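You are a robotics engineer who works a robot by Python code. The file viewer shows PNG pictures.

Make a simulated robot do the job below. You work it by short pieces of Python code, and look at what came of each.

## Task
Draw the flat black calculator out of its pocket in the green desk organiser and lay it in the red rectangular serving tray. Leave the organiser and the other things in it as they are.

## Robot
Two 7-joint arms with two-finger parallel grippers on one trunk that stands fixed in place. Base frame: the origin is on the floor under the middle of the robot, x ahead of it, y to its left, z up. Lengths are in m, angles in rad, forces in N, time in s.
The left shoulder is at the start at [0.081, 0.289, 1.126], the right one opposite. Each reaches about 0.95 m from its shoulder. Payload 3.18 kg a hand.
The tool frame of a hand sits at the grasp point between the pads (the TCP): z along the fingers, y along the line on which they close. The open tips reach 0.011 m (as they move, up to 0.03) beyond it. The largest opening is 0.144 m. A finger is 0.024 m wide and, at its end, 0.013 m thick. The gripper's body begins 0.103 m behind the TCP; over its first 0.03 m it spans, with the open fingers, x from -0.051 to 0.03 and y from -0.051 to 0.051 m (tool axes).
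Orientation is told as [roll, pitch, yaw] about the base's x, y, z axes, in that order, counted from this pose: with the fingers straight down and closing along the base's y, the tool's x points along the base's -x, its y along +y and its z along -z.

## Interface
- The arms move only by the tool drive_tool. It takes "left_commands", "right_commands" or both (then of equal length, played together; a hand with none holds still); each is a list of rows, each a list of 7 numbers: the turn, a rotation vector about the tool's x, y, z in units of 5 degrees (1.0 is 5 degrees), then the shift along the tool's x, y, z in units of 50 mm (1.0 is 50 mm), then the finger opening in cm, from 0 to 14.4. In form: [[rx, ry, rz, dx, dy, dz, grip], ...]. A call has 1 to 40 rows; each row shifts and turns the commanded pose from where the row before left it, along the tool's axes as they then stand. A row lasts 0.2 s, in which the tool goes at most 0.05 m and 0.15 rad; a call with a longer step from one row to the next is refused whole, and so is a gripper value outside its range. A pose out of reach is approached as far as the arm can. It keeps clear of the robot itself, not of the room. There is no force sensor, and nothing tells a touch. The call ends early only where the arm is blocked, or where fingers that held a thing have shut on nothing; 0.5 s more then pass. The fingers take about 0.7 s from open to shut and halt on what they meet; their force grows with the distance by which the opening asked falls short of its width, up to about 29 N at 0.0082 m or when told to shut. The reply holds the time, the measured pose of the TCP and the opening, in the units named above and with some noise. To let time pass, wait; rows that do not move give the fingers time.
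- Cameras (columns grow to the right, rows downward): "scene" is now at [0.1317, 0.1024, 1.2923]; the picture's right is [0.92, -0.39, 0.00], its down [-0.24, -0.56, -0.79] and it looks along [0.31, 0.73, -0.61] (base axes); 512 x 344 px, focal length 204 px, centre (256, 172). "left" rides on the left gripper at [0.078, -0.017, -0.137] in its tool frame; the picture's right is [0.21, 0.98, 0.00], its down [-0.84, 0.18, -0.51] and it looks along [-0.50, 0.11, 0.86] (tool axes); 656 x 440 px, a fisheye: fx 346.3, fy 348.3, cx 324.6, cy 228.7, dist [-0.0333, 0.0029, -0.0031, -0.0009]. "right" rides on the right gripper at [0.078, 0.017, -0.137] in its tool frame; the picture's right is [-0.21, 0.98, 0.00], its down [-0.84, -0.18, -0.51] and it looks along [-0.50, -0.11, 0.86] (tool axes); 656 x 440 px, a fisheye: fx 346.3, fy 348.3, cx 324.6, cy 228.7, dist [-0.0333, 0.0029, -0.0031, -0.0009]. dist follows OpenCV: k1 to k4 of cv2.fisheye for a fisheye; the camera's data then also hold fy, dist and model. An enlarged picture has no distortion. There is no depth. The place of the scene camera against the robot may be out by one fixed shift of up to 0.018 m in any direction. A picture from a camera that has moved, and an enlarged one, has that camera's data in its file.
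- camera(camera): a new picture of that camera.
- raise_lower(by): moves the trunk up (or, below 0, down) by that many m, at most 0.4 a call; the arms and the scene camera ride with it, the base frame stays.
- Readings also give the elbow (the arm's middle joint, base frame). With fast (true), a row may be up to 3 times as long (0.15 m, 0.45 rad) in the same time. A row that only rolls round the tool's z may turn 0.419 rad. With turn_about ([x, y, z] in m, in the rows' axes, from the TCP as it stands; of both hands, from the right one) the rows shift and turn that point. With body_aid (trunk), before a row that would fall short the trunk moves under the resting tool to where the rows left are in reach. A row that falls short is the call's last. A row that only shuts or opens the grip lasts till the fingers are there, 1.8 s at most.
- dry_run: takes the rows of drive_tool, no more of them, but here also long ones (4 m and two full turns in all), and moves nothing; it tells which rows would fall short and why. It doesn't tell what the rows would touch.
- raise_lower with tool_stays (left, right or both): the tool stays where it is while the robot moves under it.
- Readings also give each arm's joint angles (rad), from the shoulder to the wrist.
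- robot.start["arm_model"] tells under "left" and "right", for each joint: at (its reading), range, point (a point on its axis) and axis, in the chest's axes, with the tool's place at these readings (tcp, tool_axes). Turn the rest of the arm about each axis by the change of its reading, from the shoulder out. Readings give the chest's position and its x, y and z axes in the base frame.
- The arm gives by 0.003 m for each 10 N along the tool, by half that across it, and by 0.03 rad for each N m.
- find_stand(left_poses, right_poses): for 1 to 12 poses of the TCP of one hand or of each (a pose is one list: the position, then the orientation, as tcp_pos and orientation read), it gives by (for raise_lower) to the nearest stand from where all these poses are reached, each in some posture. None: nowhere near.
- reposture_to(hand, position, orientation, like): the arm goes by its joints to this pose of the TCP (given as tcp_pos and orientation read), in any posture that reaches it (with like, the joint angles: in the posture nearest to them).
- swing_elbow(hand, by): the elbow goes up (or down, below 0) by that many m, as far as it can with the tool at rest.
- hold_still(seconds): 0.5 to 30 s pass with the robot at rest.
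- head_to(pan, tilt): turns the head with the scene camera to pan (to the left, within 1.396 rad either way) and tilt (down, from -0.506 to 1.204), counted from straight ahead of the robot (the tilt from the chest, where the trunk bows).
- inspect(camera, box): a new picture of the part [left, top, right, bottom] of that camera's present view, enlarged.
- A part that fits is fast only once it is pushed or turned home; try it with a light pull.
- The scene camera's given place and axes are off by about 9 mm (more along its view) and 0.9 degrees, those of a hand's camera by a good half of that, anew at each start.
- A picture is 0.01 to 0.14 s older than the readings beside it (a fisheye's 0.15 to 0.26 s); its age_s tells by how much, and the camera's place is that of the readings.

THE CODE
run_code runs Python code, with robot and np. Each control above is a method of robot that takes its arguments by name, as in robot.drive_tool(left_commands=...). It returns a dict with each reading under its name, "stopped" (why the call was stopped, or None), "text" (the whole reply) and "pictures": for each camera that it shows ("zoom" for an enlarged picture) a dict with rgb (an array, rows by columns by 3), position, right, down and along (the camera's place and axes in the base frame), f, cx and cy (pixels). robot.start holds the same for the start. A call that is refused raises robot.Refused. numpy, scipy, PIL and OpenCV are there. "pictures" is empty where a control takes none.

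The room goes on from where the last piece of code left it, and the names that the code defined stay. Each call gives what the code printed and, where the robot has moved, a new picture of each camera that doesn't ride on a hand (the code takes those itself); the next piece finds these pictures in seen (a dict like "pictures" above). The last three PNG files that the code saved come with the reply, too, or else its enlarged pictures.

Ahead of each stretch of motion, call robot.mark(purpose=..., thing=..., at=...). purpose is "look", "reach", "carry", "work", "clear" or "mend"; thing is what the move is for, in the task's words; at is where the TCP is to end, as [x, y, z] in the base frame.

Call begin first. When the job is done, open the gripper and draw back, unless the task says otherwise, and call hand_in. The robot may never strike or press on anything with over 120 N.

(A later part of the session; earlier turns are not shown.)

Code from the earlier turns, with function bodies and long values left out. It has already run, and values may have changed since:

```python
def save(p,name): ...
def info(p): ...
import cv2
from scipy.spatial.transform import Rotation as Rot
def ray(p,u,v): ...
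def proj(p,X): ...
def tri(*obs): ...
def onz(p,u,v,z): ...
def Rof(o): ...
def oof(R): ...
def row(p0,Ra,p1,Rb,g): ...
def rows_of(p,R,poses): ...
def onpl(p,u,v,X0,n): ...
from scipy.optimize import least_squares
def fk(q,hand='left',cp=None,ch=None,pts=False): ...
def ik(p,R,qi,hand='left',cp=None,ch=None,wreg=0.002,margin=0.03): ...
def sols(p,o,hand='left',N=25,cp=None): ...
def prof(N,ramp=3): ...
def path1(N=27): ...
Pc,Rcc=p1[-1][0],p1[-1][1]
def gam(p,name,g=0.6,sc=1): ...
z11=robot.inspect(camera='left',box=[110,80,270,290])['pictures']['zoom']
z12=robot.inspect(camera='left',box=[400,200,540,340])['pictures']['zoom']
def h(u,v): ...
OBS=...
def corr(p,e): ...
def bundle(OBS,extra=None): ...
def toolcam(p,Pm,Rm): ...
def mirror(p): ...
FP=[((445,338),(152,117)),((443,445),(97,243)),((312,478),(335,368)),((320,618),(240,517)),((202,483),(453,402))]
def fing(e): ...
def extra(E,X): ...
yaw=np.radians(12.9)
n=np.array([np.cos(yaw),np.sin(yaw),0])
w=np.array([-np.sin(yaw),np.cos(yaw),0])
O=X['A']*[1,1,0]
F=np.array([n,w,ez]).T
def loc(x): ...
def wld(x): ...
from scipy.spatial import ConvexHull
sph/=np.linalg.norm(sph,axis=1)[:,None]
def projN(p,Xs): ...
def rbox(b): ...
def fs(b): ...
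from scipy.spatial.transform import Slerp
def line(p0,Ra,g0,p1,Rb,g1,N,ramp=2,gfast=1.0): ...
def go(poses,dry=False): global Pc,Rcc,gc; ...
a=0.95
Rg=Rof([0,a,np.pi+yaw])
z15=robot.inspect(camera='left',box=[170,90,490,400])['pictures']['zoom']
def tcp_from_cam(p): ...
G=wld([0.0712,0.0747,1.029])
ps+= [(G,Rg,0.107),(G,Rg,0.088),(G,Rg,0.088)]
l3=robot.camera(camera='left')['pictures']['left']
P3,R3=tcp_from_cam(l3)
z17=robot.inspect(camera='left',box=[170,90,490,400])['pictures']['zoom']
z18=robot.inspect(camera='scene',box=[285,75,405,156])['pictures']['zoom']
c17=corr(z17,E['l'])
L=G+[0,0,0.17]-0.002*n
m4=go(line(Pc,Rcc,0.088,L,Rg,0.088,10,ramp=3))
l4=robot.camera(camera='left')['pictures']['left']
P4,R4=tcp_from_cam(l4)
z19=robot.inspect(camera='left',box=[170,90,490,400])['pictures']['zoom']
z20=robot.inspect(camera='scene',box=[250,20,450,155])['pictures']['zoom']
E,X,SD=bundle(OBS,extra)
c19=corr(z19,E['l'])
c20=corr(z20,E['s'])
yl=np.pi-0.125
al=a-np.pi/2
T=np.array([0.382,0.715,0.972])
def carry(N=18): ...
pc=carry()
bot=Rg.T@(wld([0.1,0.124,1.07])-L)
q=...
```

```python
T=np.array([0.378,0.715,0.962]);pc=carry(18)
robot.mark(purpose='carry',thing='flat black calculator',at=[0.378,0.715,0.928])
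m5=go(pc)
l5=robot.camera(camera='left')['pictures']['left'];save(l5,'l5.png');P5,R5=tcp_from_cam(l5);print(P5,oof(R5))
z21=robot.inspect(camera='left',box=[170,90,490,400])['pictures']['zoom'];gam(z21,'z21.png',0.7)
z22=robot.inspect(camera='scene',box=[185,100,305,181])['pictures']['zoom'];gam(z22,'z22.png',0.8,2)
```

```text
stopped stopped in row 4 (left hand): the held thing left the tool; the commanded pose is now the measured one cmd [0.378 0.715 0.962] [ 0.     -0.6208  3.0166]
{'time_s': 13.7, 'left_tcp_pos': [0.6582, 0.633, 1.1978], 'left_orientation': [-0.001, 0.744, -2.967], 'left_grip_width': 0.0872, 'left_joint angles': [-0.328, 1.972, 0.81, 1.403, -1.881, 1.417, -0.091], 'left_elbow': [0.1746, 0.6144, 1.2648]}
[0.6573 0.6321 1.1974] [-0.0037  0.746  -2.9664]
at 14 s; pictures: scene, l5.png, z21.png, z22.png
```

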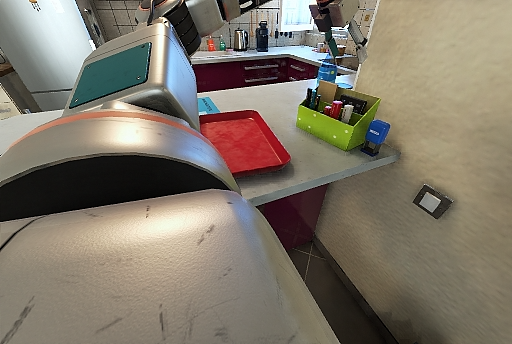

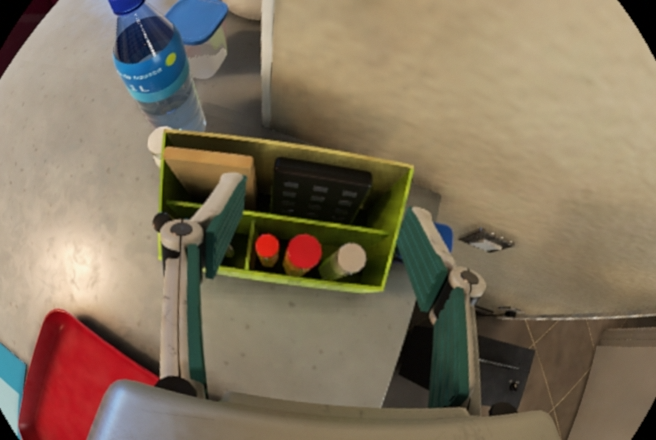

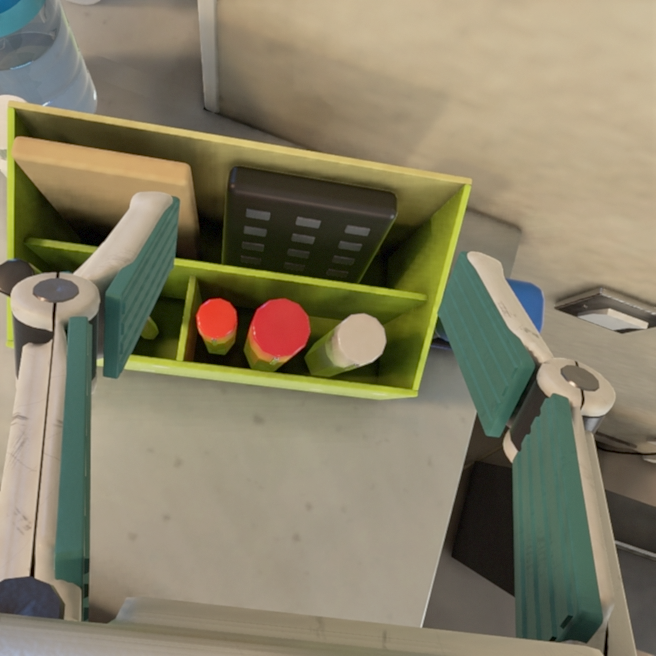

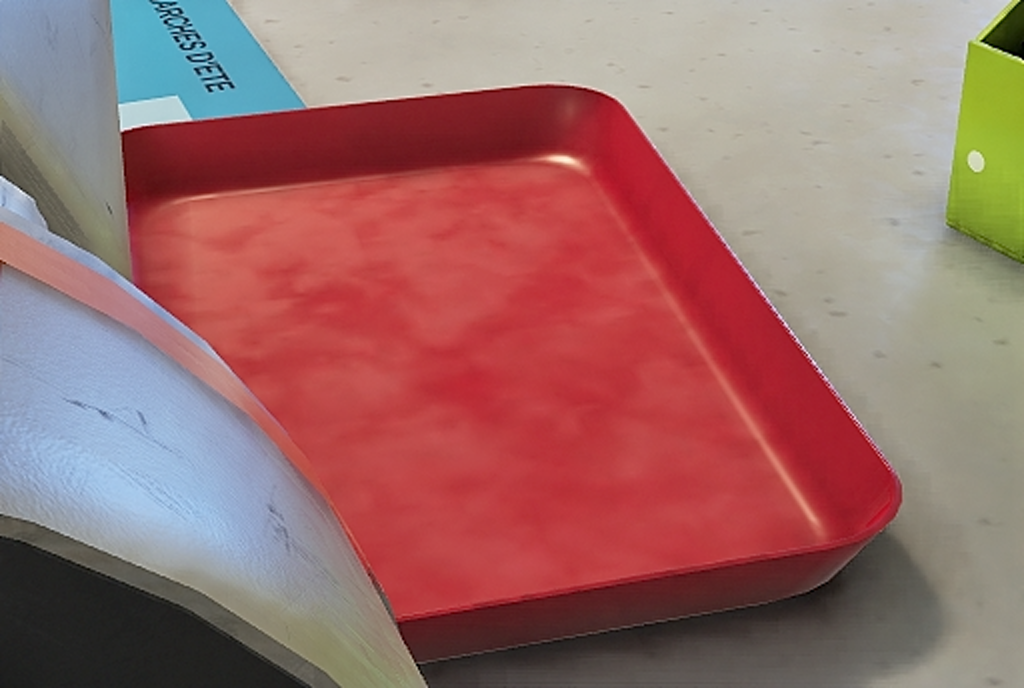

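```python
print(m5['text'])
Pc,Rcc,gc=P5,R5,0.088
z23=robot.inspect(camera='left',box=[235,130,425,310])['pictures']['zoom'];gam(z23,'z23.png',0.6)
z24=robot.inspect(camera='scene',box=[318,86,386,132])['pictures']['zoom'];gam(z24,'z24.png',0.6,2)
z25=robot.inspect(camera='scene',box=[250,0,450,155])['pictures']['zoom'];gam(z25,'z25.png',0.8,2)
print(np.round(rows_of(L,Rg,pc)[:4],3))
```

```text
time_s: 13.7
left_tcp_pos: [0.6582, 0.633, 1.1978]
left_orientation: [-0.001, 0.744, -2.967]
left_grip_width: 0.0872
left_joint angles: [-0.328, 1.972, 0.81, 1.403, -1.881, 1.417, -0.091]
left_elbow: [0.1746, 0.6144, 1.2648]
right_tcp_pos: [0.4151, 0.0598, 1.2483]
right_orientation: [0.0, 0.002, 0.001]
right_grip_width: 0.1435
right_joint angles: [2.592, -0.024, -1.616, 1.215, -1.525, 2.251, -2.63]
right_elbow: [0.3122, -0.2471, 1.4051]
left joints allow a turn about the tool's z of: [2.793, -3.142]
trunk travel left (down, up): [-0.209, 0.16]
chest position: [0.0615, 0.0006, 1.1289]
chest axes: [[0.9891, 0.0, -0.1473], [0.0, 1.0, 0.0], [0.1473, 0.0, 0.9891]]
head pan, tilt: [1.173, 0.654]
stopped in row 4 (left hand): the held thing left the tool; the commanded pose is now the measured one
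[[-0.051 -0.281  0.037 -0.079 -0.053 -0.124  8.8  ]
 [-0.119 -0.683  0.095 -0.207 -0.132 -0.288  8.8  ]
 [-0.177 -1.084  0.165 -0.379 -0.216 -0.415  8.8  ]
 [-0.177 -1.205  0.202 -0.489 -0.243 -0.382  8.8  ]]
at 14 s; pictures: z23.png, z24.png, z25.png
```

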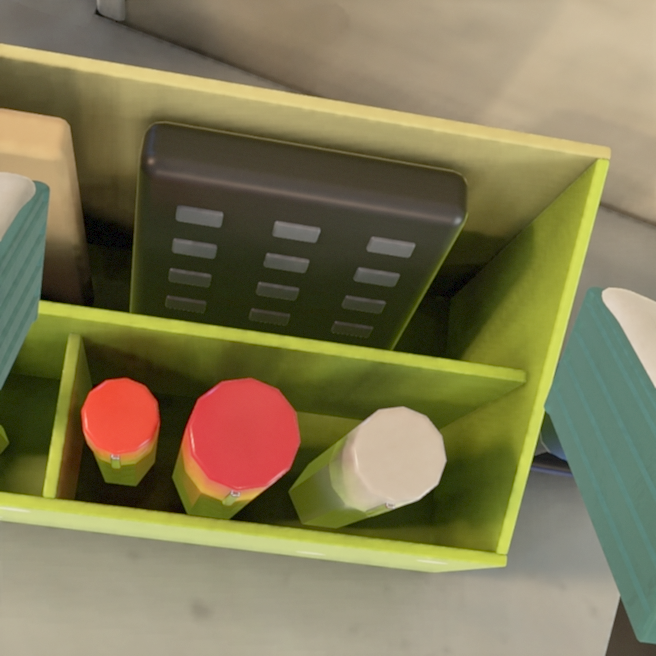

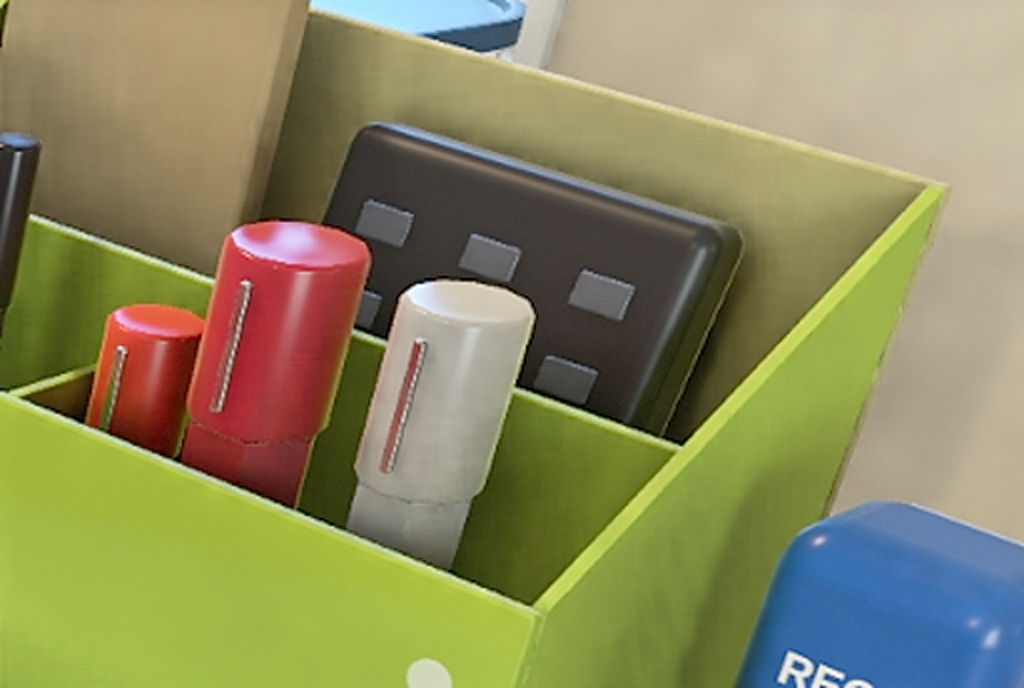

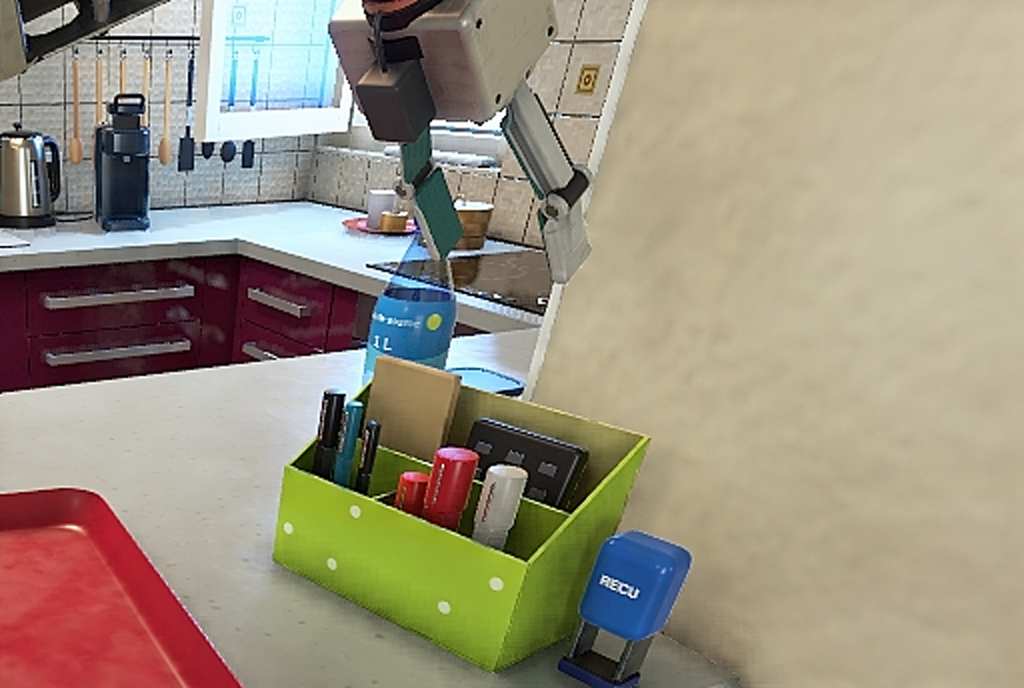

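```python
for k,uv in dict(A=(507,557),C=(610,150),D=(526,376),white=(396,456),red=(244,435),orange=(120,415)).items(): OBS[k].append(('l',z23,*uv))
E,X,SD=bundle(OBS,extra);print(E)
for k in ['A','B','C','D','k1','k2','k3','white','red','orange','pad']: print(k,loc(X[k]))
c23=corr(z23,E['l']);c24=corr(z24,E['s'])
# calculator frame: origin middle top key; x = into the back, y = width, z = up
def keys(ij): return np.array([[0,0.0300*i,-0.0202*j] for i,j in ij])
def fitpose(views,p0,Rr):
    def f(x):
        R=cv2.Rodrigues(x[3:6].copy())[0]@Rr;res=[]
        for c,D in views:
            res+=list(((projN(c,keys(D.keys())@R.T+x[:3])-np.array(list(D.values())))/c['f']/0.001).ravel())
        return np.array(res)
    s=least_squares(f,np.r_[p0,0,0,0]);print('rms',np.sqrt(np.mean(s.fun**2)))
    return s.x[:3],cv2.Rodrigues(s.x[3:6].copy())[0]@Rr
D23={(1,0):(199,217),(0,0):(296,232),(-1,0):(390,247),(1,1):(194,249),(0,1):(286,263),(-1,1):(377,277),(1,2):(189,278),(0,2):(277,291),(-1,2):(364,304),(1,3):(186,305),(0,3):(270,317),(-1,3):(351,329)}
D24={(1,0):h(385,223),(0,0):h(490,258),(-1,0):h(602,295),(-1,1):h(566,380)}
for V in ([(c23,D23)],[(c23,D23),(c24,D24)]):
    KP,KR=fitpose(V,X['k2'],F);print(loc(KP),np.degrees(Rot.from_matrix(F.T@KR).as_euler('xyz')))
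def rbox2(b,KP,KR):
    n0,n1,w0,w1,zt,r=b
    cs=np.array([[a_,c,z] for a_ in(n0+r,n1-r) for c in(w0+r,w1-r) for z in(-0.123+r,zt-r)])
    return ((cs[:,None]+r*sph[None]).reshape(-1,3))@KR.T+KP
S2=[(c23,[(141,165),(132,300),(147,133),(162,122),(300,145),(450,169),(466,183),(466,215),(440,265),(398,345)]),(c24,[h(*x) for x in[(325,215),(355,140),(380,122),(550,170),(725,222),(744,240),(720,310),(668,430)]])]
def fs2(b):
    Xs=rbox2([0.0008,b[0],-b[1],b[1],b[2],b[3]],KP,KR);res=[]
    for p,uv in S2:
        eq=ConvexHull(projN(p,Xs)).equations
        res+=list((np.array(uv)@eq[:,:2].T+eq[:,2]).max(1)/p['f']/0.001)
    return np.array(res)
s=least_squares(fs2,[0.019,0.05,0.022,0.005],x_scale=0.001);print(s.x,np.round(s.fun,1));BB=s.x
# the first grip, seen in the calculator's frame
D19={(1,0):(214,264),(0,0):(318,283),(-1,0):(417,302),(1,1):(213,293),(0,1):(306,309),(-1,1):(397,326),(1,2):(212,314),(0,2):(297,330),(-1,2):(380,345),(1,3):(211,331),(0,3):(290,347),(-1,3):(366,361)}
c19=corr(z19,E['l']);c20=corr(z20,E['s'])
D20={(1,0):h(555,147),(0,0):h(600,153),(1,3):h(525,254),(0,3):h(568,263),(-1,3):h(612,272),(-1,1):h(635,198)}
HP,HR=fitpose([(c19,D19),(c20,D20)],X['h2'],F);print(loc(HP),np.degrees(Rot.from_matrix(F.T@HR).as_euler('xyz')),'tcp',HR.T@(P4-HP))
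for uv in[(720,163),(692,206),(680,206),(676,148)]:
    for yy in(-0.05,-0.063): print(uv,yy,HR.T@(onpl(c20,*h(*uv),HP+HR[:,1]*yy,HR[:,1])-HP))
for uv in[(146,192),(110,192),(507,262),(521,270)]:
    x=onpl(c19,*uv,P4+R4[:,0]*0.011,R4[:,0]);print(uv,R4.T@(x-P4),HR.T@(x-HP))
```

```text
rms 1.0390926058108136 max 3.8796397934179794
{'s': array([ 0.004 ,  0.0039, -0.0024, -0.0109,  0.007 , -0.0017]), 'l': array([ 0.0007, -0.0045, -0.0105, -0.0049, -0.0006,  0.0046]), 'r': array([-0.0015,  0.0019,  0.    , -0.0144, -0.0028, -0.006 ])}
A [-0.0011  0.0007  0.9978]
B [-0.0019 -0.0001  0.9049]
C [0.1141 0.0002 1.0685]
D [0.0532 0.0073 1.0232]
k1 [0.0757 0.0448 1.0315]
k2 [0.0761 0.0751 1.031 ]
k3 [0.0762 0.1049 1.0315]
white [0.0209 0.0511 1.046 ]
red [0.021  0.0951 1.0471]
orange [0.0258 0.131  1.0179]
pad [0.081  0.1531 1.0823]
rms 0.3169302812699886
[0.0867 0.086  1.0324] [ 0.4218 12.3632 -0.5632]
rms 1.2018669327246105
[0.0865 0.0858 1.0337] [ 0.8374 12.5791 -0.2244]
[0.0206 0.0497 0.0206 0.0063] [-1.6 -1.3 -1.7 -0.4 -1.3 -0.7 -1.5 -1.2  0.6  4.  -2.9 -2.8 -0.3  0.8  2.4  4.   3.8  4.9]
rms 1.2801338126938768
[0.074  0.0731 1.2027] [ 0.3009  0.0009 -0.6608] tcp [-0.0031  0.0004 -0.0039]
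(720, 163) -0.05 [ 0.0429 -0.05   -0.0021]
(720, 163) -0.063 [ 0.0147 -0.063   0.0015]
(692, 206) -0.05 [ 0.0278 -0.05   -0.0231]
(692, 206) -0.063 [ 0.0001 -0.063  -0.0187]
(680, 206) -0.05 [ 0.0134 -0.05   -0.0218]
(680, 206) -0.063 [-0.0137 -0.063  -0.0175]
(676, 148) -0.05 [-0.0139 -0.05    0.0093]
(676, 148) -0.063 [-0.04   -0.063   0.0124]
(146, 192) [ 0.011  -0.0549  0.0272] [ 0.0247  0.0555 -0.0109]
(110, 192) [ 0.011  -0.0644  0.0222] [ 0.0206  0.065  -0.0081]
(507, 262) [0.011  0.0629 0.026 ] [ 0.0251 -0.0622 -0.0099]
(521, 270) [0.011  0.0665 0.0219] [ 0.0218 -0.0658 -0.0075]
at 14 s; pictures: none, as the robot has not moved
```

```python
for uv,yy in[((157,198),0.05),((482,259),-0.05),((155,261),0.05),((458,318),-0.05)]:
    print(uv,HR.T@(onpl(c19,*uv,HP+HR[:,1]*yy,HR[:,1])-HP))
def pid(p): return tuple(np.round(p['position'],4))
# fingers: mirror pairs at three openings
FS=[(z11,z12,0.1215,FP),(z15,z15,0.1066,[((145,198),(493,263)),((143,262),(468,322)),((67,293),(569,382)),((70,378),(527,451)),((6,291),(626,395))]),
    (z21,z21,0.0872,[((179,199),(461,252)),((176,260),(439,312)),((119,293),(524,368)),((117,375),(489,436)),((55,291),(580,378))])]
def fing2(e,za,zb,prs):
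    Pt,Rt=tcp_from_cam(za);A_=corr(toolcam(za,Pt,Rt),e);B_=mirror(corr(toolcam(zb,Pt,Rt),e));out=[]
    for a_,b_ in prs:
        o1,d1=ray(A_,*a_);o2,d2=ray(B_,*b_);c=np.cross(d1,d2);c/=np.linalg.norm(c)
        out.append((tri((A_,*a_),(B_,*b_))[0],(o1-o2)@c))
    return out
def bundle2(OBS):
    names=list(OBS);X0=np.array([tri(*[o[1:] for o in OBS[k]])[0] for k in names])
    ids=sorted({pid(o[1]) for k in names for o in OBS[k] if o[0]!='r'});M=len(ids)
    pics={id(o[1]):(o[0],o[1]) for k in names for o in OBS[k]}
    def f(x):
        E=dict(s=x[:6],l=x[6:12],r=x[12:18]);N=dict(zip(ids,x[18:18+6*M].reshape(-1,6)));X=dict(zip(names,x[18+6*M:].reshape(-1,3)));res=[]
        C={i:corr(p,E[c]+N.get(pid(p),0)) for i,(c,p) in pics.items()}
        for k in names:
            for c,p,u,v in OBS[k]: res+=list((proj(C[id(p)],X[k])-[u,v])/p['f']/(0.001+1.0/p['f']))
        res+=list(E['s']/[.006,.006,.009,.01,.01,.01])+list(E['l']/[.003,.003,.004,.006,.006,.006])+list(E['r']/[.003,.003,.004,.006,.006,.006])
        for i in ids: res+=list(N[i]/[.0008,.0008,.0008,.002,.002,.002])
        res+=list((X['A']-X['B'])[:2]/0.001)+[(X['k1']-X['k3'])[2]/0.0007]
        for za,zb,g_,prs in FS:
            Fg=fing2(E['l'],za,zb,prs);res+=[f_[1]/0.001 for f_ in Fg[:4]]+[Fg[4][1]/0.0004,(Fg[0][0][0]+Fg[1][0][0])/2/0.0015,(Fg[2][0][0]+Fg[3][0][0])/2/0.0015,(np.mean([f_[0][1] for f_ in Fg[:4]])+g_/2)/0.0015]
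        return np.array(res)
    s=least_squares(f,np.r_[np.zeros(18+6*M),X0.ravel()],x_scale=0.01,max_nfev=8)
    x=s.x;sd=np.sqrt(np.diag(np.linalg.inv(s.jac.T@s.jac)));print('rms',np.sqrt(np.mean(s.fun**2)),'max',abs(s.fun).max(),'sd l',sd[6:12])
    return dict(s=x[:6],l=x[6:12],r=x[12:18]),dict(zip(ids,x[18:18+6*M].reshape(-1,6))),dict(zip(names,x[18+6*M:].reshape(-1,3))),dict(zip(names,sd[18+6*M:].reshape(-1,3)))
E,NN,X,SD=bundle2(OBS);print(E)
for k in NN: print(np.array(k),NN[k])
for k in ['A','B','C','D','k2','white','red','orange','pad','h2']: print(k,loc(X[k]),SD[k])
for za,zb,g_,prs in FS: print(g_,[f_[0] for f_ in fing2(E['l'],za,zb,prs)])
```

```text
(157, 198) [ 0.0184  0.05   -0.0022]
(482, 259) [ 0.0197 -0.05   -0.0018]
(155, 261) [ 0.0086  0.05   -0.0249]
(458, 318) [ 0.0065 -0.05   -0.0199]
rms 0.6121154310928038 max 3.065069323358665 sd l [0.0004 0.0014 0.0023 0.0028 0.0022 0.0014]
{'s': array([ 0.0047,  0.0047,  0.0012, -0.0155,  0.0071, -0.0017]), 'l': array([-0.0009, -0.0024, -0.0044,  0.0003,  0.0011,  0.005 ]), 'r': array([-0.0009,  0.0013,  0.0028, -0.0116, -0.0055, -0.0068])}
[0.1314 0.1023 1.2927] [ 0.      0.     -0.     -0.0001  0.0002  0.0002]
[0.1315 0.1024 1.2925] [-0.     -0.      0.     -0.0003 -0.0002 -0.0007]
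[0.1317 0.1024 1.2923] [ 0.      0.0001 -0.     -0.0002  0.0003  0.0004]
[0.1941 0.3014 1.3241] [ 0.0004 -0.0002 -0.      0.0006  0.0015 -0.0015]
[0.5734 0.6024 1.3062] [-0.0002  0.0007  0.0002 -0.0011 -0.001   0.0029]
[0.6193 0.6417 1.351 ] [ 0.0003 -0.0007  0.0001  0.0015  0.0006 -0.0006]
[0.632  0.6193 1.2088] [-0.     -0.0006 -0.0001  0.0002  0.0005  0.0001]
[0.655  0.6237 1.3419] [-0.0003  0.0002 -0.0002 -0.0005 -0.0004  0.0002]
[0.6564 0.6254 1.1734] [ 0.0003  0.0002 -0.0002 -0.0006 -0.0005 -0.0005]
A [0.0003 0.0012 0.9919] [0.0016 0.0006 0.0025]
B [-0.0005  0.0007  0.8983] [0.0018 0.0008 0.003 ]
C [0.1155 0.0004 1.0625] [0.002  0.0006 0.0023]
D [0.0546 0.0077 1.017 ] [0.0018 0.0006 0.0025]
k2 [0.0776 0.0755 1.0251] [0.0019 0.0008 0.0026]
white [0.0221 0.0515 1.0406] [0.0017 0.0006 0.0024]
red [0.0221 0.0955 1.0414] [0.0017 0.0007 0.0026]
orange [0.0277 0.1316 1.0109] [0.0017 0.0008 0.0028]
pad [0.0817 0.1535 1.0759] [0.0024 0.0014 0.0031]
h2 [0.0749 0.0738 1.1969] [0.0023 0.0008 0.0035]
0.1215 [array([ 0.01  , -0.0609,  0.0169]), array([-0.0121, -0.0598,  0.0146]), array([ 0.0128, -0.0616, -0.0415]), array([-0.0112, -0.0615, -0.041 ]), array([ 0.0119, -0.074 , -0.0441])]
0.1066 [array([ 0.0111, -0.0525,  0.018 ]), array([-0.0098, -0.0516,  0.0168]), array([ 0.0115, -0.0548, -0.0373]), array([-0.0118, -0.0547, -0.0362]), array([ 0.0145, -0.0638, -0.0438])]
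0.0872 [array([ 0.0102, -0.0438,  0.0236]), array([-0.0092, -0.0424,  0.0197]), array([ 0.0113, -0.0453, -0.0343]), array([-0.0103, -0.0448, -0.0345]), array([ 0.0121, -0.0572, -0.0372])]
at 14 s; pictures: none, as the robot has not moved
```

```python
def cc(p,c): return corr(p,E[c]+NN.get(pid(p),0))
c19=cc(z19,'l');c23=cc(z23,'l');c24=cc(z24,'s')
for uv,xx in[((537,468),-0.012),((533,550),-0.012),((528,640),-0.012),((590,405),0.012),((597,630),0.012),((60,318),0.012),((70,555),0.012),((515,443),-0.012)]:
    print(uv,R4.T@(onpl(c19,*uv,P4+R4[:,0]*xx,R4[:,0])-P4))
KP,KR=fitpose([(c23,D23),(c24,D24)],X['k2'],F);print('calc',loc(KP),np.degrees(Rot.from_matrix(F.T@KR).as_euler('xyz')))
s=least_squares(fs2,[0.019,0.05,0.022,0.005],x_scale=0.001);print(s.x,np.round(s.fun,1))
# divider top: back edge seen from hand and from scene
for zz in(1.010,1.014,1.018):
    print(zz,[loc(onz(c23,*uv,zz)) for uv in[(130,314),(400,352)]],[loc(onz(c24,*h(*uv),zz)) for uv in[(520,388),(660,437)]],[loc(onz(cc(z17,'l'),*uv,zz)) for uv in[(170,334),(400,374)]])
print('back wall inner top',[loc(onz(c23,*uv,1.0625)) for uv in[(150,83),(450,134)]])
for a2,cx,cz in[(0.95,0.0235,-0.008),(0.87,0.024,-0.011),(0.8,0.025,-0.016),(0.73,0.026,-0.02)]:
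    R=Rof([0,a2,np.pi+yaw]);cn=KP+KR@[cx,0,cz];tc=cn-R@[0.011,0,0.0205]
    print(a2,'corner',loc(cn),'tcp',loc(tc),'low corner',KR.T@(tc+R@[-0.011,0,0.0205]-KP),'divider',R.T@(wld([0.057,0.036,1.016])-tc),'white',R.T@(wld([0.033,0.043,1.041])-tc))
```

```text
(537, 468) [-0.012   0.055  -0.0421]
(533, 550) [-0.012   0.0461 -0.0651]
(528, 640) [-0.012   0.0388 -0.0836]
(590, 405) [ 0.012   0.0553 -0.0464]
(597, 630) [ 0.012   0.0348 -0.0955]
(60, 318) [ 0.012  -0.0532 -0.0465]
(70, 555) [ 0.012  -0.0348 -0.0941]
(515, 443) [-0.012   0.0518 -0.0347]
rms 0.7129116773123562
calc [0.0887 0.0858 1.0274] [ 0.5309 12.089  -0.3665]
[0.0167 0.0502 0.026  0.0055] [-2.3 -0.7 -3.5  0.  -0.4 -0.  -3.5  0.3  2.4  5.4 -1.3 -1.7  0.   1.1  2.2  3.   3.1  3.9]
1.01 [array([0.0602, 0.1332, 1.01  ]), array([0.0595, 0.0468, 1.01  ])] [array([0.0662, 0.0557, 1.01  ]), array([0.0669, 0.02  , 1.01  ])] [array([0.0607, 0.1138, 1.01  ]), array([0.0601, 0.0435, 1.01  ])]
1.014 [array([0.0592, 0.133 , 1.014 ]), array([0.0585, 0.0476, 1.014 ])] [array([0.0564, 0.0505, 1.014 ]), array([0.057 , 0.0154, 1.014 ])] [array([0.0594, 0.1133, 1.014 ]), array([0.0588, 0.0447, 1.014 ])]
1.018 [array([0.0582, 0.1328, 1.018 ]), array([0.0576, 0.0484, 1.018 ])] [array([0.0465, 0.0453, 1.018 ]), array([0.0471, 0.0107, 1.018 ])] [array([0.0582, 0.1128, 1.018 ]), array([0.0575, 0.0459, 1.018 ])]
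back wall inner top [array([0.1135, 0.1341, 1.0625]), array([0.1122, 0.0484, 1.0625])]
0.95 corner [0.11   0.0858 1.0147] tcp [0.0869 0.0858 1.0177] low corner [ 0.0147 -0.0003 -0.0282] divider [-0.0188  0.0498 -0.0234] white [-0.0124  0.0428 -0.0575]
0.87 corner [0.1099 0.0858 1.0117] tcp [0.0871 0.0858 1.0165] low corner [ 0.0137 -0.0003 -0.0304] divider [-0.0198  0.0498 -0.0227] white [-0.0161  0.0428 -0.0572]
0.8 corner [0.1098 0.0858 1.0066] tcp [0.0874 0.0858 1.0129] low corner [ 0.0133 -0.0003 -0.0346] divider [-0.019   0.0498 -0.024 ] white [-0.0178  0.0428 -0.0586]
0.73 corner [0.11   0.0859 1.0024] tcp [0.0881 0.0859 1.0104] low corner [ 0.013  -0.0003 -0.0378] divider [-0.0194  0.0499 -0.0249] white [-0.0206  0.0429 -0.0596]
at 14 s; pictures: none, as the robot has not moved
```

```python
for c,uvs in[(c23,[(70,130),(80,205),(92,295)]),(cc(z15,'l'),[(66,88),(96,190)]),(cc(z17,'l'),[(3,62),(76,230)])]:
    print([loc(onpl(c,*uv,wld([0.093,0,0]),n)) for uv in uvs])
print([loc(onpl(c23,*uv,KP+KR[:,0]*0.008,KR[:,0])) for uv in[(141,165),(137,220),(132,300)]],[loc(onpl(c23,*uv,KP+KR[:,0]*0.005,KR[:,0])) for uv in[(466,215),(440,265),(398,345)]])
```

```text
[array([0.093 , 0.1526, 1.0703]), array([0.093 , 0.1534, 1.0107]), array([0.093 , 0.1548, 0.8994])]
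[array([0.093 , 0.1534, 1.0742]), array([0.093 , 0.1539, 1.0209])]
[array([0.093 , 0.1522, 1.0744]), array([0.093 , 0.1515, 1.0014])]
[array([0.0992, 0.1349, 1.0367]), array([0.0925, 0.1354, 1.0054]), array([0.0804, 0.1361, 0.949 ])] [array([0.0966, 0.0367, 1.0419]), array([0.09  , 0.0362, 1.0111]), array([0.0768, 0.0354, 0.9493])]
at 14 s; pictures: none, as the robot has not moved
```

```python
a2=0.8;Rg2=Rof([0,a2,np.pi+yaw-0.004])
G2=KP+KR@[0.024,-0.001,-0.0175]-Rg2@[0.011,0,0.0205];print(G2,loc(G2))
PG2=G2+wld([-0.030,0,0.046])-O
def bez(p0,c,p1,Ra,Rb,g_,N,ramp=2.5):
    sl=Slerp([0,1],Rot.from_matrix([Ra,Rb]))
    return [((1-s)**2*p0+2*s*(1-s)*c+s*s*p1,sl(min(1,s*1.1)).as_matrix(),g_) for s in prof(N,ramp)]
robot.mark(purpose='mend',thing='flat black calculator',at=[float(x) for x in G2])
m6=go(bez(Pc,PG2+(PG2-G2)*0.8,PG2,Rcc,Rg2,0.107,8))
l6=robot.camera(camera='left')['pictures']['left'];P6,R6=tcp_from_cam(l6);print(loc(P6),loc(Pc),oof(R6))
z26=robot.inspect(camera='left',box=[170,90,490,400])['pictures']['zoom'];gam(z26,'z26.png',0.6)
z27=robot.inspect(camera='scene',box=[305,65,405,132])['pictures']['zoom'];gam(z27,'z27.png',0.7,2)
print(projN(corr(z26,E['l']),keys(D23.keys())@KR.T+KP))
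```

```text
[0.7355 0.6371 1.0117] [0.0861 0.085  1.0117]
stopped None cmd [0.7062 0.6304 1.0577] [ 0.      0.8    -2.9204]
{'time_s': 15.8, 'left_tcp_pos': [0.7063, 0.6315, 1.0578], 'left_orientation': [-0.003, 0.794, -2.922], 'left_grip_width': 0.1072, 'left_joint angles': [-0.592, 1.918, 0.78, 1.511, -1.97, 1.025, 0.265], 'left_elbow': [0.1947, 0.6226, 1.2181]}
[0.056  0.0859 1.0561] [0.0561 0.085  1.0577] [-0.0025  0.7979 -2.9208]
[[230.3518 205.2818]
 [317.9794 222.7296]
 [402.705  239.5996]
 [227.2145 236.7228]
 [307.7246 252.2577]
 [385.7832 267.3195]
 [224.5584 263.3413]
 [299.0202 277.3214]
 [371.3837 290.9075]
 [222.2807 286.1677]
 [291.5394 298.862 ]
 [358.9818 311.2233]]
at 16 s; pictures: scene, z26.png, z27.png
```

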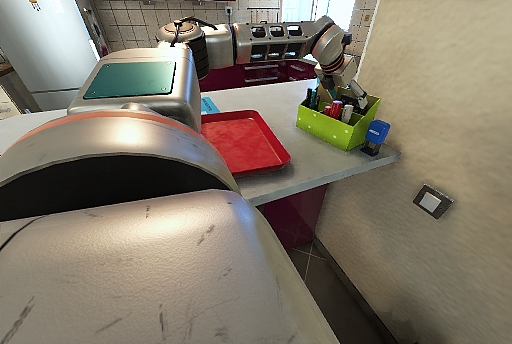

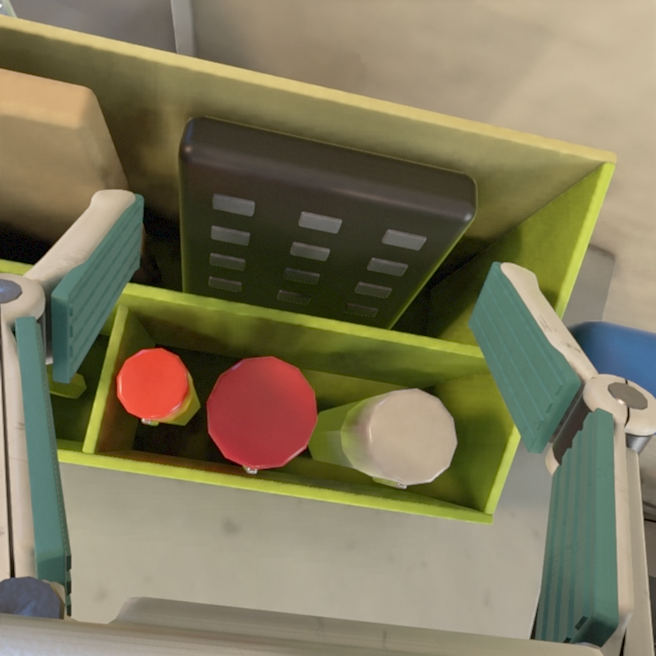

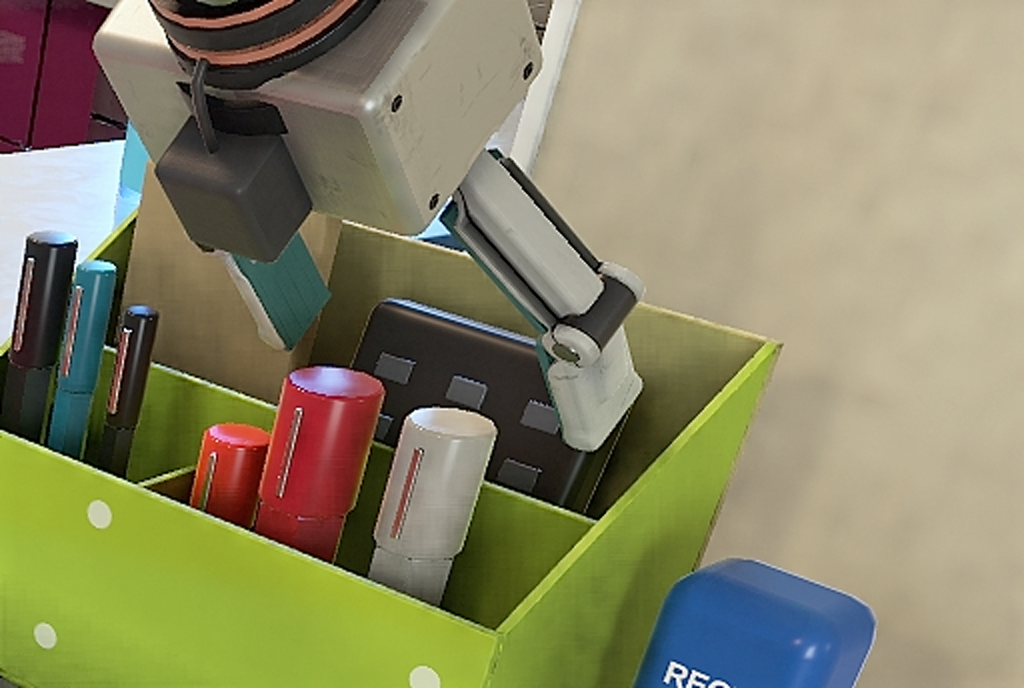

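```python
G2b=G2-0.0005*w
robot.mark(purpose='mend',thing='flat black calculator',at=[float(x) for x in G2b])
ps=line(Pc,Rcc,0.107,G2b,Rg2,0.107,6)+[(G2b,Rg2,0.107),(G2b,Rg2,0.0),(G2b,Rg2,0.0)]
m7=go(ps)
l7=robot.camera(camera='left')['pictures']['left'];P7,R7=tcp_from_cam(l7);print(loc(P7),loc(Pc),oof(R7))
z28=robot.inspect(camera='left',box=[170,90,490,400])['pictures']['zoom'];gam(z28,'z28.png',0.6)
z29=robot.inspect(camera='scene',box=[305,65,405,132])['pictures']['zoom'];gam(z29,'z29.png',0.7,2)
print(projN(corr(z28,E['l']),keys(D23.keys())@KR.T+KP))
```

```text
stopped None cmd [0.7356 0.6366 1.0117] [ 0.      0.8    -2.9204]
{'time_s': 18.4, 'left_tcp_pos': [0.7346, 0.637, 1.0125], 'left_orientation': [-0.003, 0.794, -2.922], 'left_grip_width': 0.1004, 'left_joint angles': [-0.742, 1.986, 0.782, 1.41, -1.899, 0.862, 0.316], 'left_elbow': [0.2236, 0.6138, 1.2151]}
[0.0862 0.0832 1.011 ] [0.0861 0.0845 1.0117] [-0.0031  0.7973 -2.9226]
[[199.1868 245.04  ]
 [318.175  267.5106]
 [431.8736 288.9823]
 [198.522  282.1075]
 [304.7555 301.4147]
 [406.763  319.9538]
 [197.9884 311.8567]
 [293.9369 328.7476]
 [386.4317 345.0306]
 [197.5507 336.2601]
 [285.0298 351.2511]
 [369.6338 365.7493]]
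at 18 s; pictures: scene, z28.png, z29.png
```

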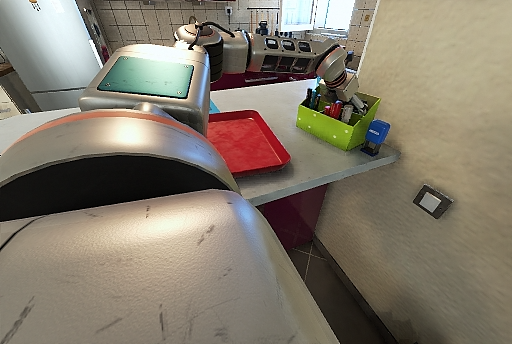

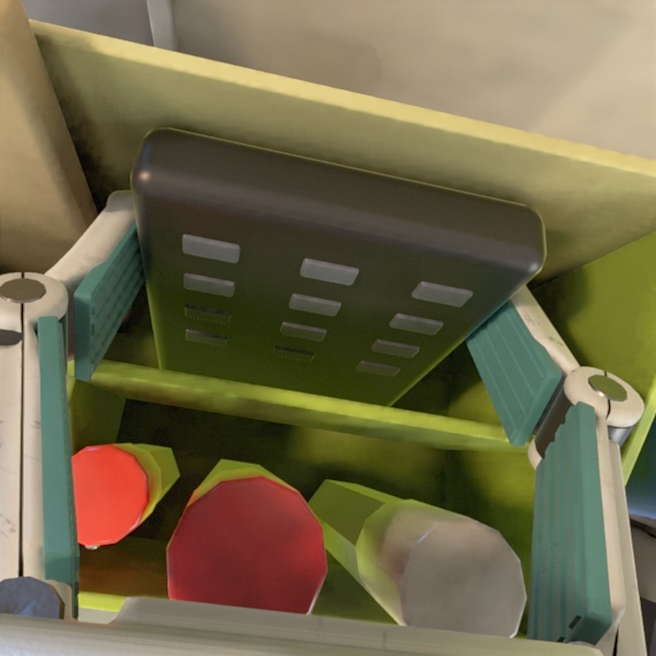

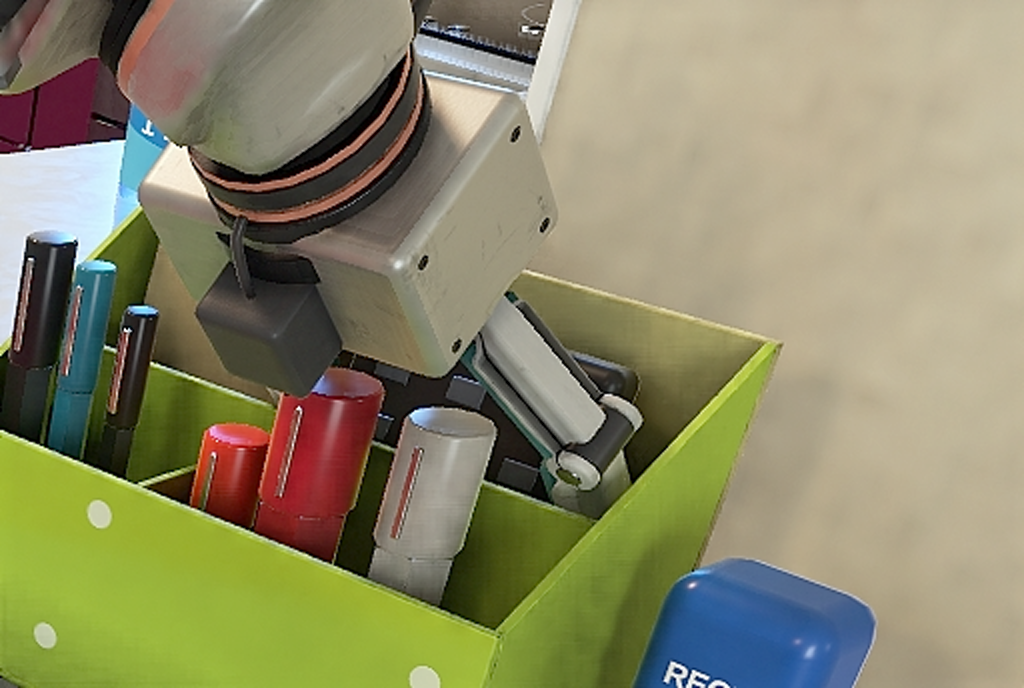

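```python
c28=corr(z28,E['l'])
D28={(1,0):(211,249),(0,0):(329,273),(-1,0):(442,294),(1,1):(209,286),(0,1):(315,305),(-1,1):(416,324),(1,2):(208,314),(0,2):(303,331),(-1,2):(395,349),(1,3):(206,338),(0,3):(294,353),(-1,3):(378,369)}
KP2,KR2=fitpose([(c28,D28)],KP,KR);print(loc(KP2),np.degrees(Rot.from_matrix(F.T@KR2).as_euler('xyz')))
Kt=R7.T@(KP2-P7);KRt=R7.T@KR2
for uv,yy in[((157,198),0.05),((482,259),-0.05),((155,261),0.05),((458,318),-0.05)]:
    print(uv,KR2.T@(onpl(c28,*uv,KP2+KR2[:,1]*yy,KR2[:,1])-KP2))
print('tcp in calc',KR2.T@(P7-KP2))
lean=np.radians(12.2);al2=a2+lean-np.pi/2;print(al2)
from scipy.interpolate import PchipInterpolator
Y2=np.pi+yaw-0.004
def W(dn,dw,dz): return G2b+F@[dn,dw,dz]
T2=np.array([0.372,0.715,1.02])
way=[(W(0,0,0),a2,Y2),(W(-0.002,0,0.02),a2+0.035,Y2),(W(-0.002,0,0.07),a2+0.09,Y2),(W(-0.002,0,0.14),a2+0.11,Y2),(W(-0.010,0,0.172),a2+0.11,Y2),(W(-0.04,0.006,0.186),a2+0.08,Y2-0.015),
     (W(-0.11,0.03,0.183),a2-0.10,Y2-0.07),(np.array([0.52,0.68,1.17]),0.35,Y2-0.16),(np.array([0.43,0.703,1.125]),-0.08,Y2-0.26),(np.array([0.385,0.713,1.075]),-0.38,Y2-0.32),(T2,al2,yl)]
def spline(way,N,g_,ramp=3,k=0.25):
    V=np.array([[*p,a_,y_] for p,a_,y_ in way]);d=np.diff(V,axis=0)
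    t=np.r_[0,np.cumsum(np.sqrt((d[:,:3]**2).sum(1)+k*k*(d[:,3:]**2).sum(1)))];f=PchipInterpolator(t/t[-1],V)
    return [(f(s)[:3],Rof([0,*f(s)[3:]]),g_) for s in prof(N,ramp)]
pc2=spline(way,32,0.0,4)
for p,R,_ in pc2:
    print(p,'botfront',loc(p+R@(Kt+KRt@[0,0.05,-0.123])),'topback',loc(p+R@(Kt+KRt@[0.02,0.05,0.016])),'cam',loc(p+R@[0.1,-0.02,-0.15]))
rs=rows_of(Pc,Rcc,pc2);print(max(np.linalg.norm(r[:3])*np.radians(5) for r in rs),max(np.linalg.norm(r[3:6])*.05 for r in rs))
go(pc2,dry=True)
```

```text
rms 0.6505181449802275
[0.0881 0.0829 1.0271] [ 0.332  11.6781 -0.8457]
(157, 198) [ 0.0237  0.05   -0.0184]
(482, 259) [ 0.0259 -0.05   -0.0192]
(155, 261) [ 0.0155  0.05   -0.0419]
(458, 318) [ 0.0137 -0.05   -0.0379]
tcp in calc [ 0.0014  0.0002 -0.0161]
-0.5578661580515882
[0.735  0.6365 1.0159] botfront [0.0645 0.135  0.9114] topback [0.1107 0.1338 1.044 ] cam [0.0463 0.1046 1.1919]
[0.7338 0.6362 1.0264] botfront [0.0652 0.135  0.9215] topback [0.109  0.1338 1.055 ] cam [0.0418 0.1046 1.2016]
[0.7336 0.6362 1.0436] botfront [0.0676 0.135  0.9382] topback [0.1081 0.1338 1.0727] cam [0.0373 0.1046 1.2176]
[0.7336 0.6362 1.0677] botfront [0.0706 0.135  0.962 ] topback [0.1072 0.1338 1.0976] cam [0.0323 0.1047 1.2404]
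[0.7336 0.6362 1.0943] botfront [0.0723 0.135  0.9884] topback [0.1068 0.1338 1.1245] cam [0.0296 0.1047 1.2662]
[0.7336 0.6362 1.1215] botfront [0.0733 0.135  1.0154] topback [0.1065 0.1338 1.1519] cam [0.0279 0.1047 1.2928]
[0.7336 0.6362 1.1485] botfront [0.0738 0.135  1.0424] topback [0.1063 0.1338 1.179 ] cam [0.0272 0.1047 1.3195]
[0.7291 0.6349 1.1767] botfront [0.0691 0.1347 1.0706] topback [0.1016 0.1336 1.2072] cam [0.0224 0.1044 1.3477]
[0.7121 0.6338 1.1934] botfront [0.0514 0.1375 1.0874] topback [0.0854 0.1362 1.2237] cam [0.0076 0.1075 1.365 ]
[0.6863 0.6337 1.1976] botfront [0.0235 0.1434 1.0921] topback [0.062  0.1415 1.2271] cam [-0.0115  0.1138  1.371 ]
[0.663  0.6354 1.197 ] botfront [-0.0033  0.1507  1.0923] topback [0.0419 0.1478 1.2253] cam [-0.0248  0.1211  1.3726]
[0.6403 0.6383 1.1959] botfront [-0.0303  0.1594  1.0927] topback [0.023  0.1552 1.2226] cam [-0.0349  0.1291  1.3737]
[0.6188 0.6418 1.1945] botfront [-0.0559  0.1685  1.0931] topback [0.0052 0.1628 1.2194] cam [-0.0436  0.137   1.3738]
[0.5983 0.6473 1.1919] botfront [-0.0799  0.1795  1.0928] topback [-0.0113  0.172   1.2151] cam [-0.051   0.1462  1.372 ]
[0.5785 0.655  1.1878] botfront [-0.1028  0.1927  1.0914] topback [-0.0267  0.1832  1.2091] cam [-0.0568  0.1569  1.368 ]
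[0.5593 0.6637 1.1827] botfront [-0.1248  0.2069  1.0896] topback [-0.0413  0.1952  1.2019] cam [-0.0613  0.1681  1.3623]
[0.5408 0.6722 1.1769] botfront [-0.1461  0.2209  1.0876] topback [-0.0555  0.2067  1.1939] cam [-0.0651  0.1784  1.355 ]
[0.5229 0.6791 1.171 ] botfront [-0.1671  0.2335  1.0859] topback [-0.0695  0.2166  1.1855] cam [-0.0685  0.1866  1.3467]
[0.5054 0.6842 1.1648] botfront [-0.1878  0.2444  1.0846] topback [-0.0837  0.2246  1.1768] cam [-0.0718  0.1925  1.3371]
[0.4882 0.6889 1.1579] botfront [-0.2081  0.255   1.0832] topback [-0.0979  0.232   1.1672] cam [-0.0748  0.1974  1.3257]
[0.4715 0.6931 1.1501] botfront [-0.2276  0.2653  1.0816] topback [-0.1119  0.2389  1.1566] cam [-0.0775  0.2013  1.3124]
[0.4556 0.697  1.1417] botfront [-0.2461  0.275   1.0797] topback [-0.1255  0.2453  1.1452] cam [-0.08    0.2042  1.2972]
[0.4405 0.7005 1.1324] botfront [-0.2632  0.2843  1.0775] topback [-0.1385  0.2512  1.133 ] cam [-0.0823  0.2064  1.2803]
[0.4266 0.7038 1.1224] botfront [-0.2787  0.2929  1.0749] topback [-0.1508  0.2567  1.12  ] cam [-0.0844  0.2079  1.2617]
[0.4128 0.707  1.111 ] botfront [-0.2936  0.3015  1.0714] topback [-0.1632  0.2621  1.1056] cam [-0.0869  0.2091  1.2406]
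[0.3998 0.71   1.098 ] botfront [-0.307   0.3094  1.0666] topback [-0.1751  0.2672  1.0896] cam [-0.0895  0.2097  1.217 ]
[0.3892 0.7122 1.0834] botfront [-0.3177  0.3159  1.0601] topback [-0.1851  0.2713  1.0721] cam [-0.0912  0.2095  1.1914]
[0.3819 0.7135 1.0669] botfront [-0.3249  0.3203  1.0512] topback [-0.1924  0.2739  1.053 ] cam [-0.0913  0.2082  1.1641]
[0.3766 0.7144 1.0487] botfront [-0.3298  0.3234  1.0396] topback [-0.1979  0.2758  1.0327] cam [-0.0911  0.2069  1.1361]
[0.3737 0.7149 1.0339] botfront [-0.3323  0.3251  1.0295] topback [-0.2011  0.2768  1.0164] cam [-0.0906  0.2057  1.1143]
[0.3724 0.715  1.0241] botfront [-0.3333  0.3258  1.0226] topback [-0.2027  0.2772  1.0057] cam [-0.09    0.2049  1.1002]
[0.372 0.715 1.02 ] botfront [-0.3336  0.326   1.0196] topback [-0.2032  0.2773  1.0013] cam [-0.0896  0.2045  1.0943]
0.08316470149750066 0.02861824393444995
every row is in reach
at 18 s; pictures: scene
```

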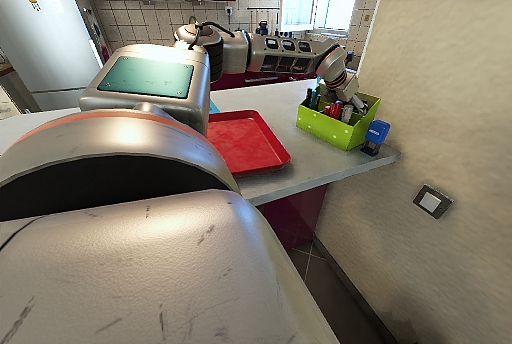

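```python
robot.mark(purpose='carry',thing='flat black calculator',at=[0.372,0.715,0.926])
m8=go(pc2)
l8=robot.camera(camera='left')['pictures']['left'];save(l8,'l8.png');P8,R8=tcp_from_cam(l8);print(P8,oof(R8))
z30=robot.inspect(camera='left',box=[170,90,490,400])['pictures']['zoom'];gam(z30,'z30.png',0.6)
z31=robot.inspect(camera='scene',box=[170,60,390,208])['pictures']['zoom'];gam(z31,'z31.png',0.8,2)
```

```text
stopped None cmd [0.372 0.715 1.02 ] [ 0.     -0.5579  3.0166]
{'time_s': 25.4, 'left_tcp_pos': [0.3725, 0.716, 1.0216], 'left_orientation': [-0.004, -0.554, 3.022], 'left_grip_width': 0.1004, 'left_joint angles': [-0.262, 2.124, 0.035, 1.281, -2.047, 2.388, -1.264], 'left_elbow': [0.1885, 0.598, 1.2899]}
[0.3728 0.716  1.0203] [-0.0033 -0.5538  3.0205]
at 25 s; pictures: scene, l8.png, z30.png, z31.png
```

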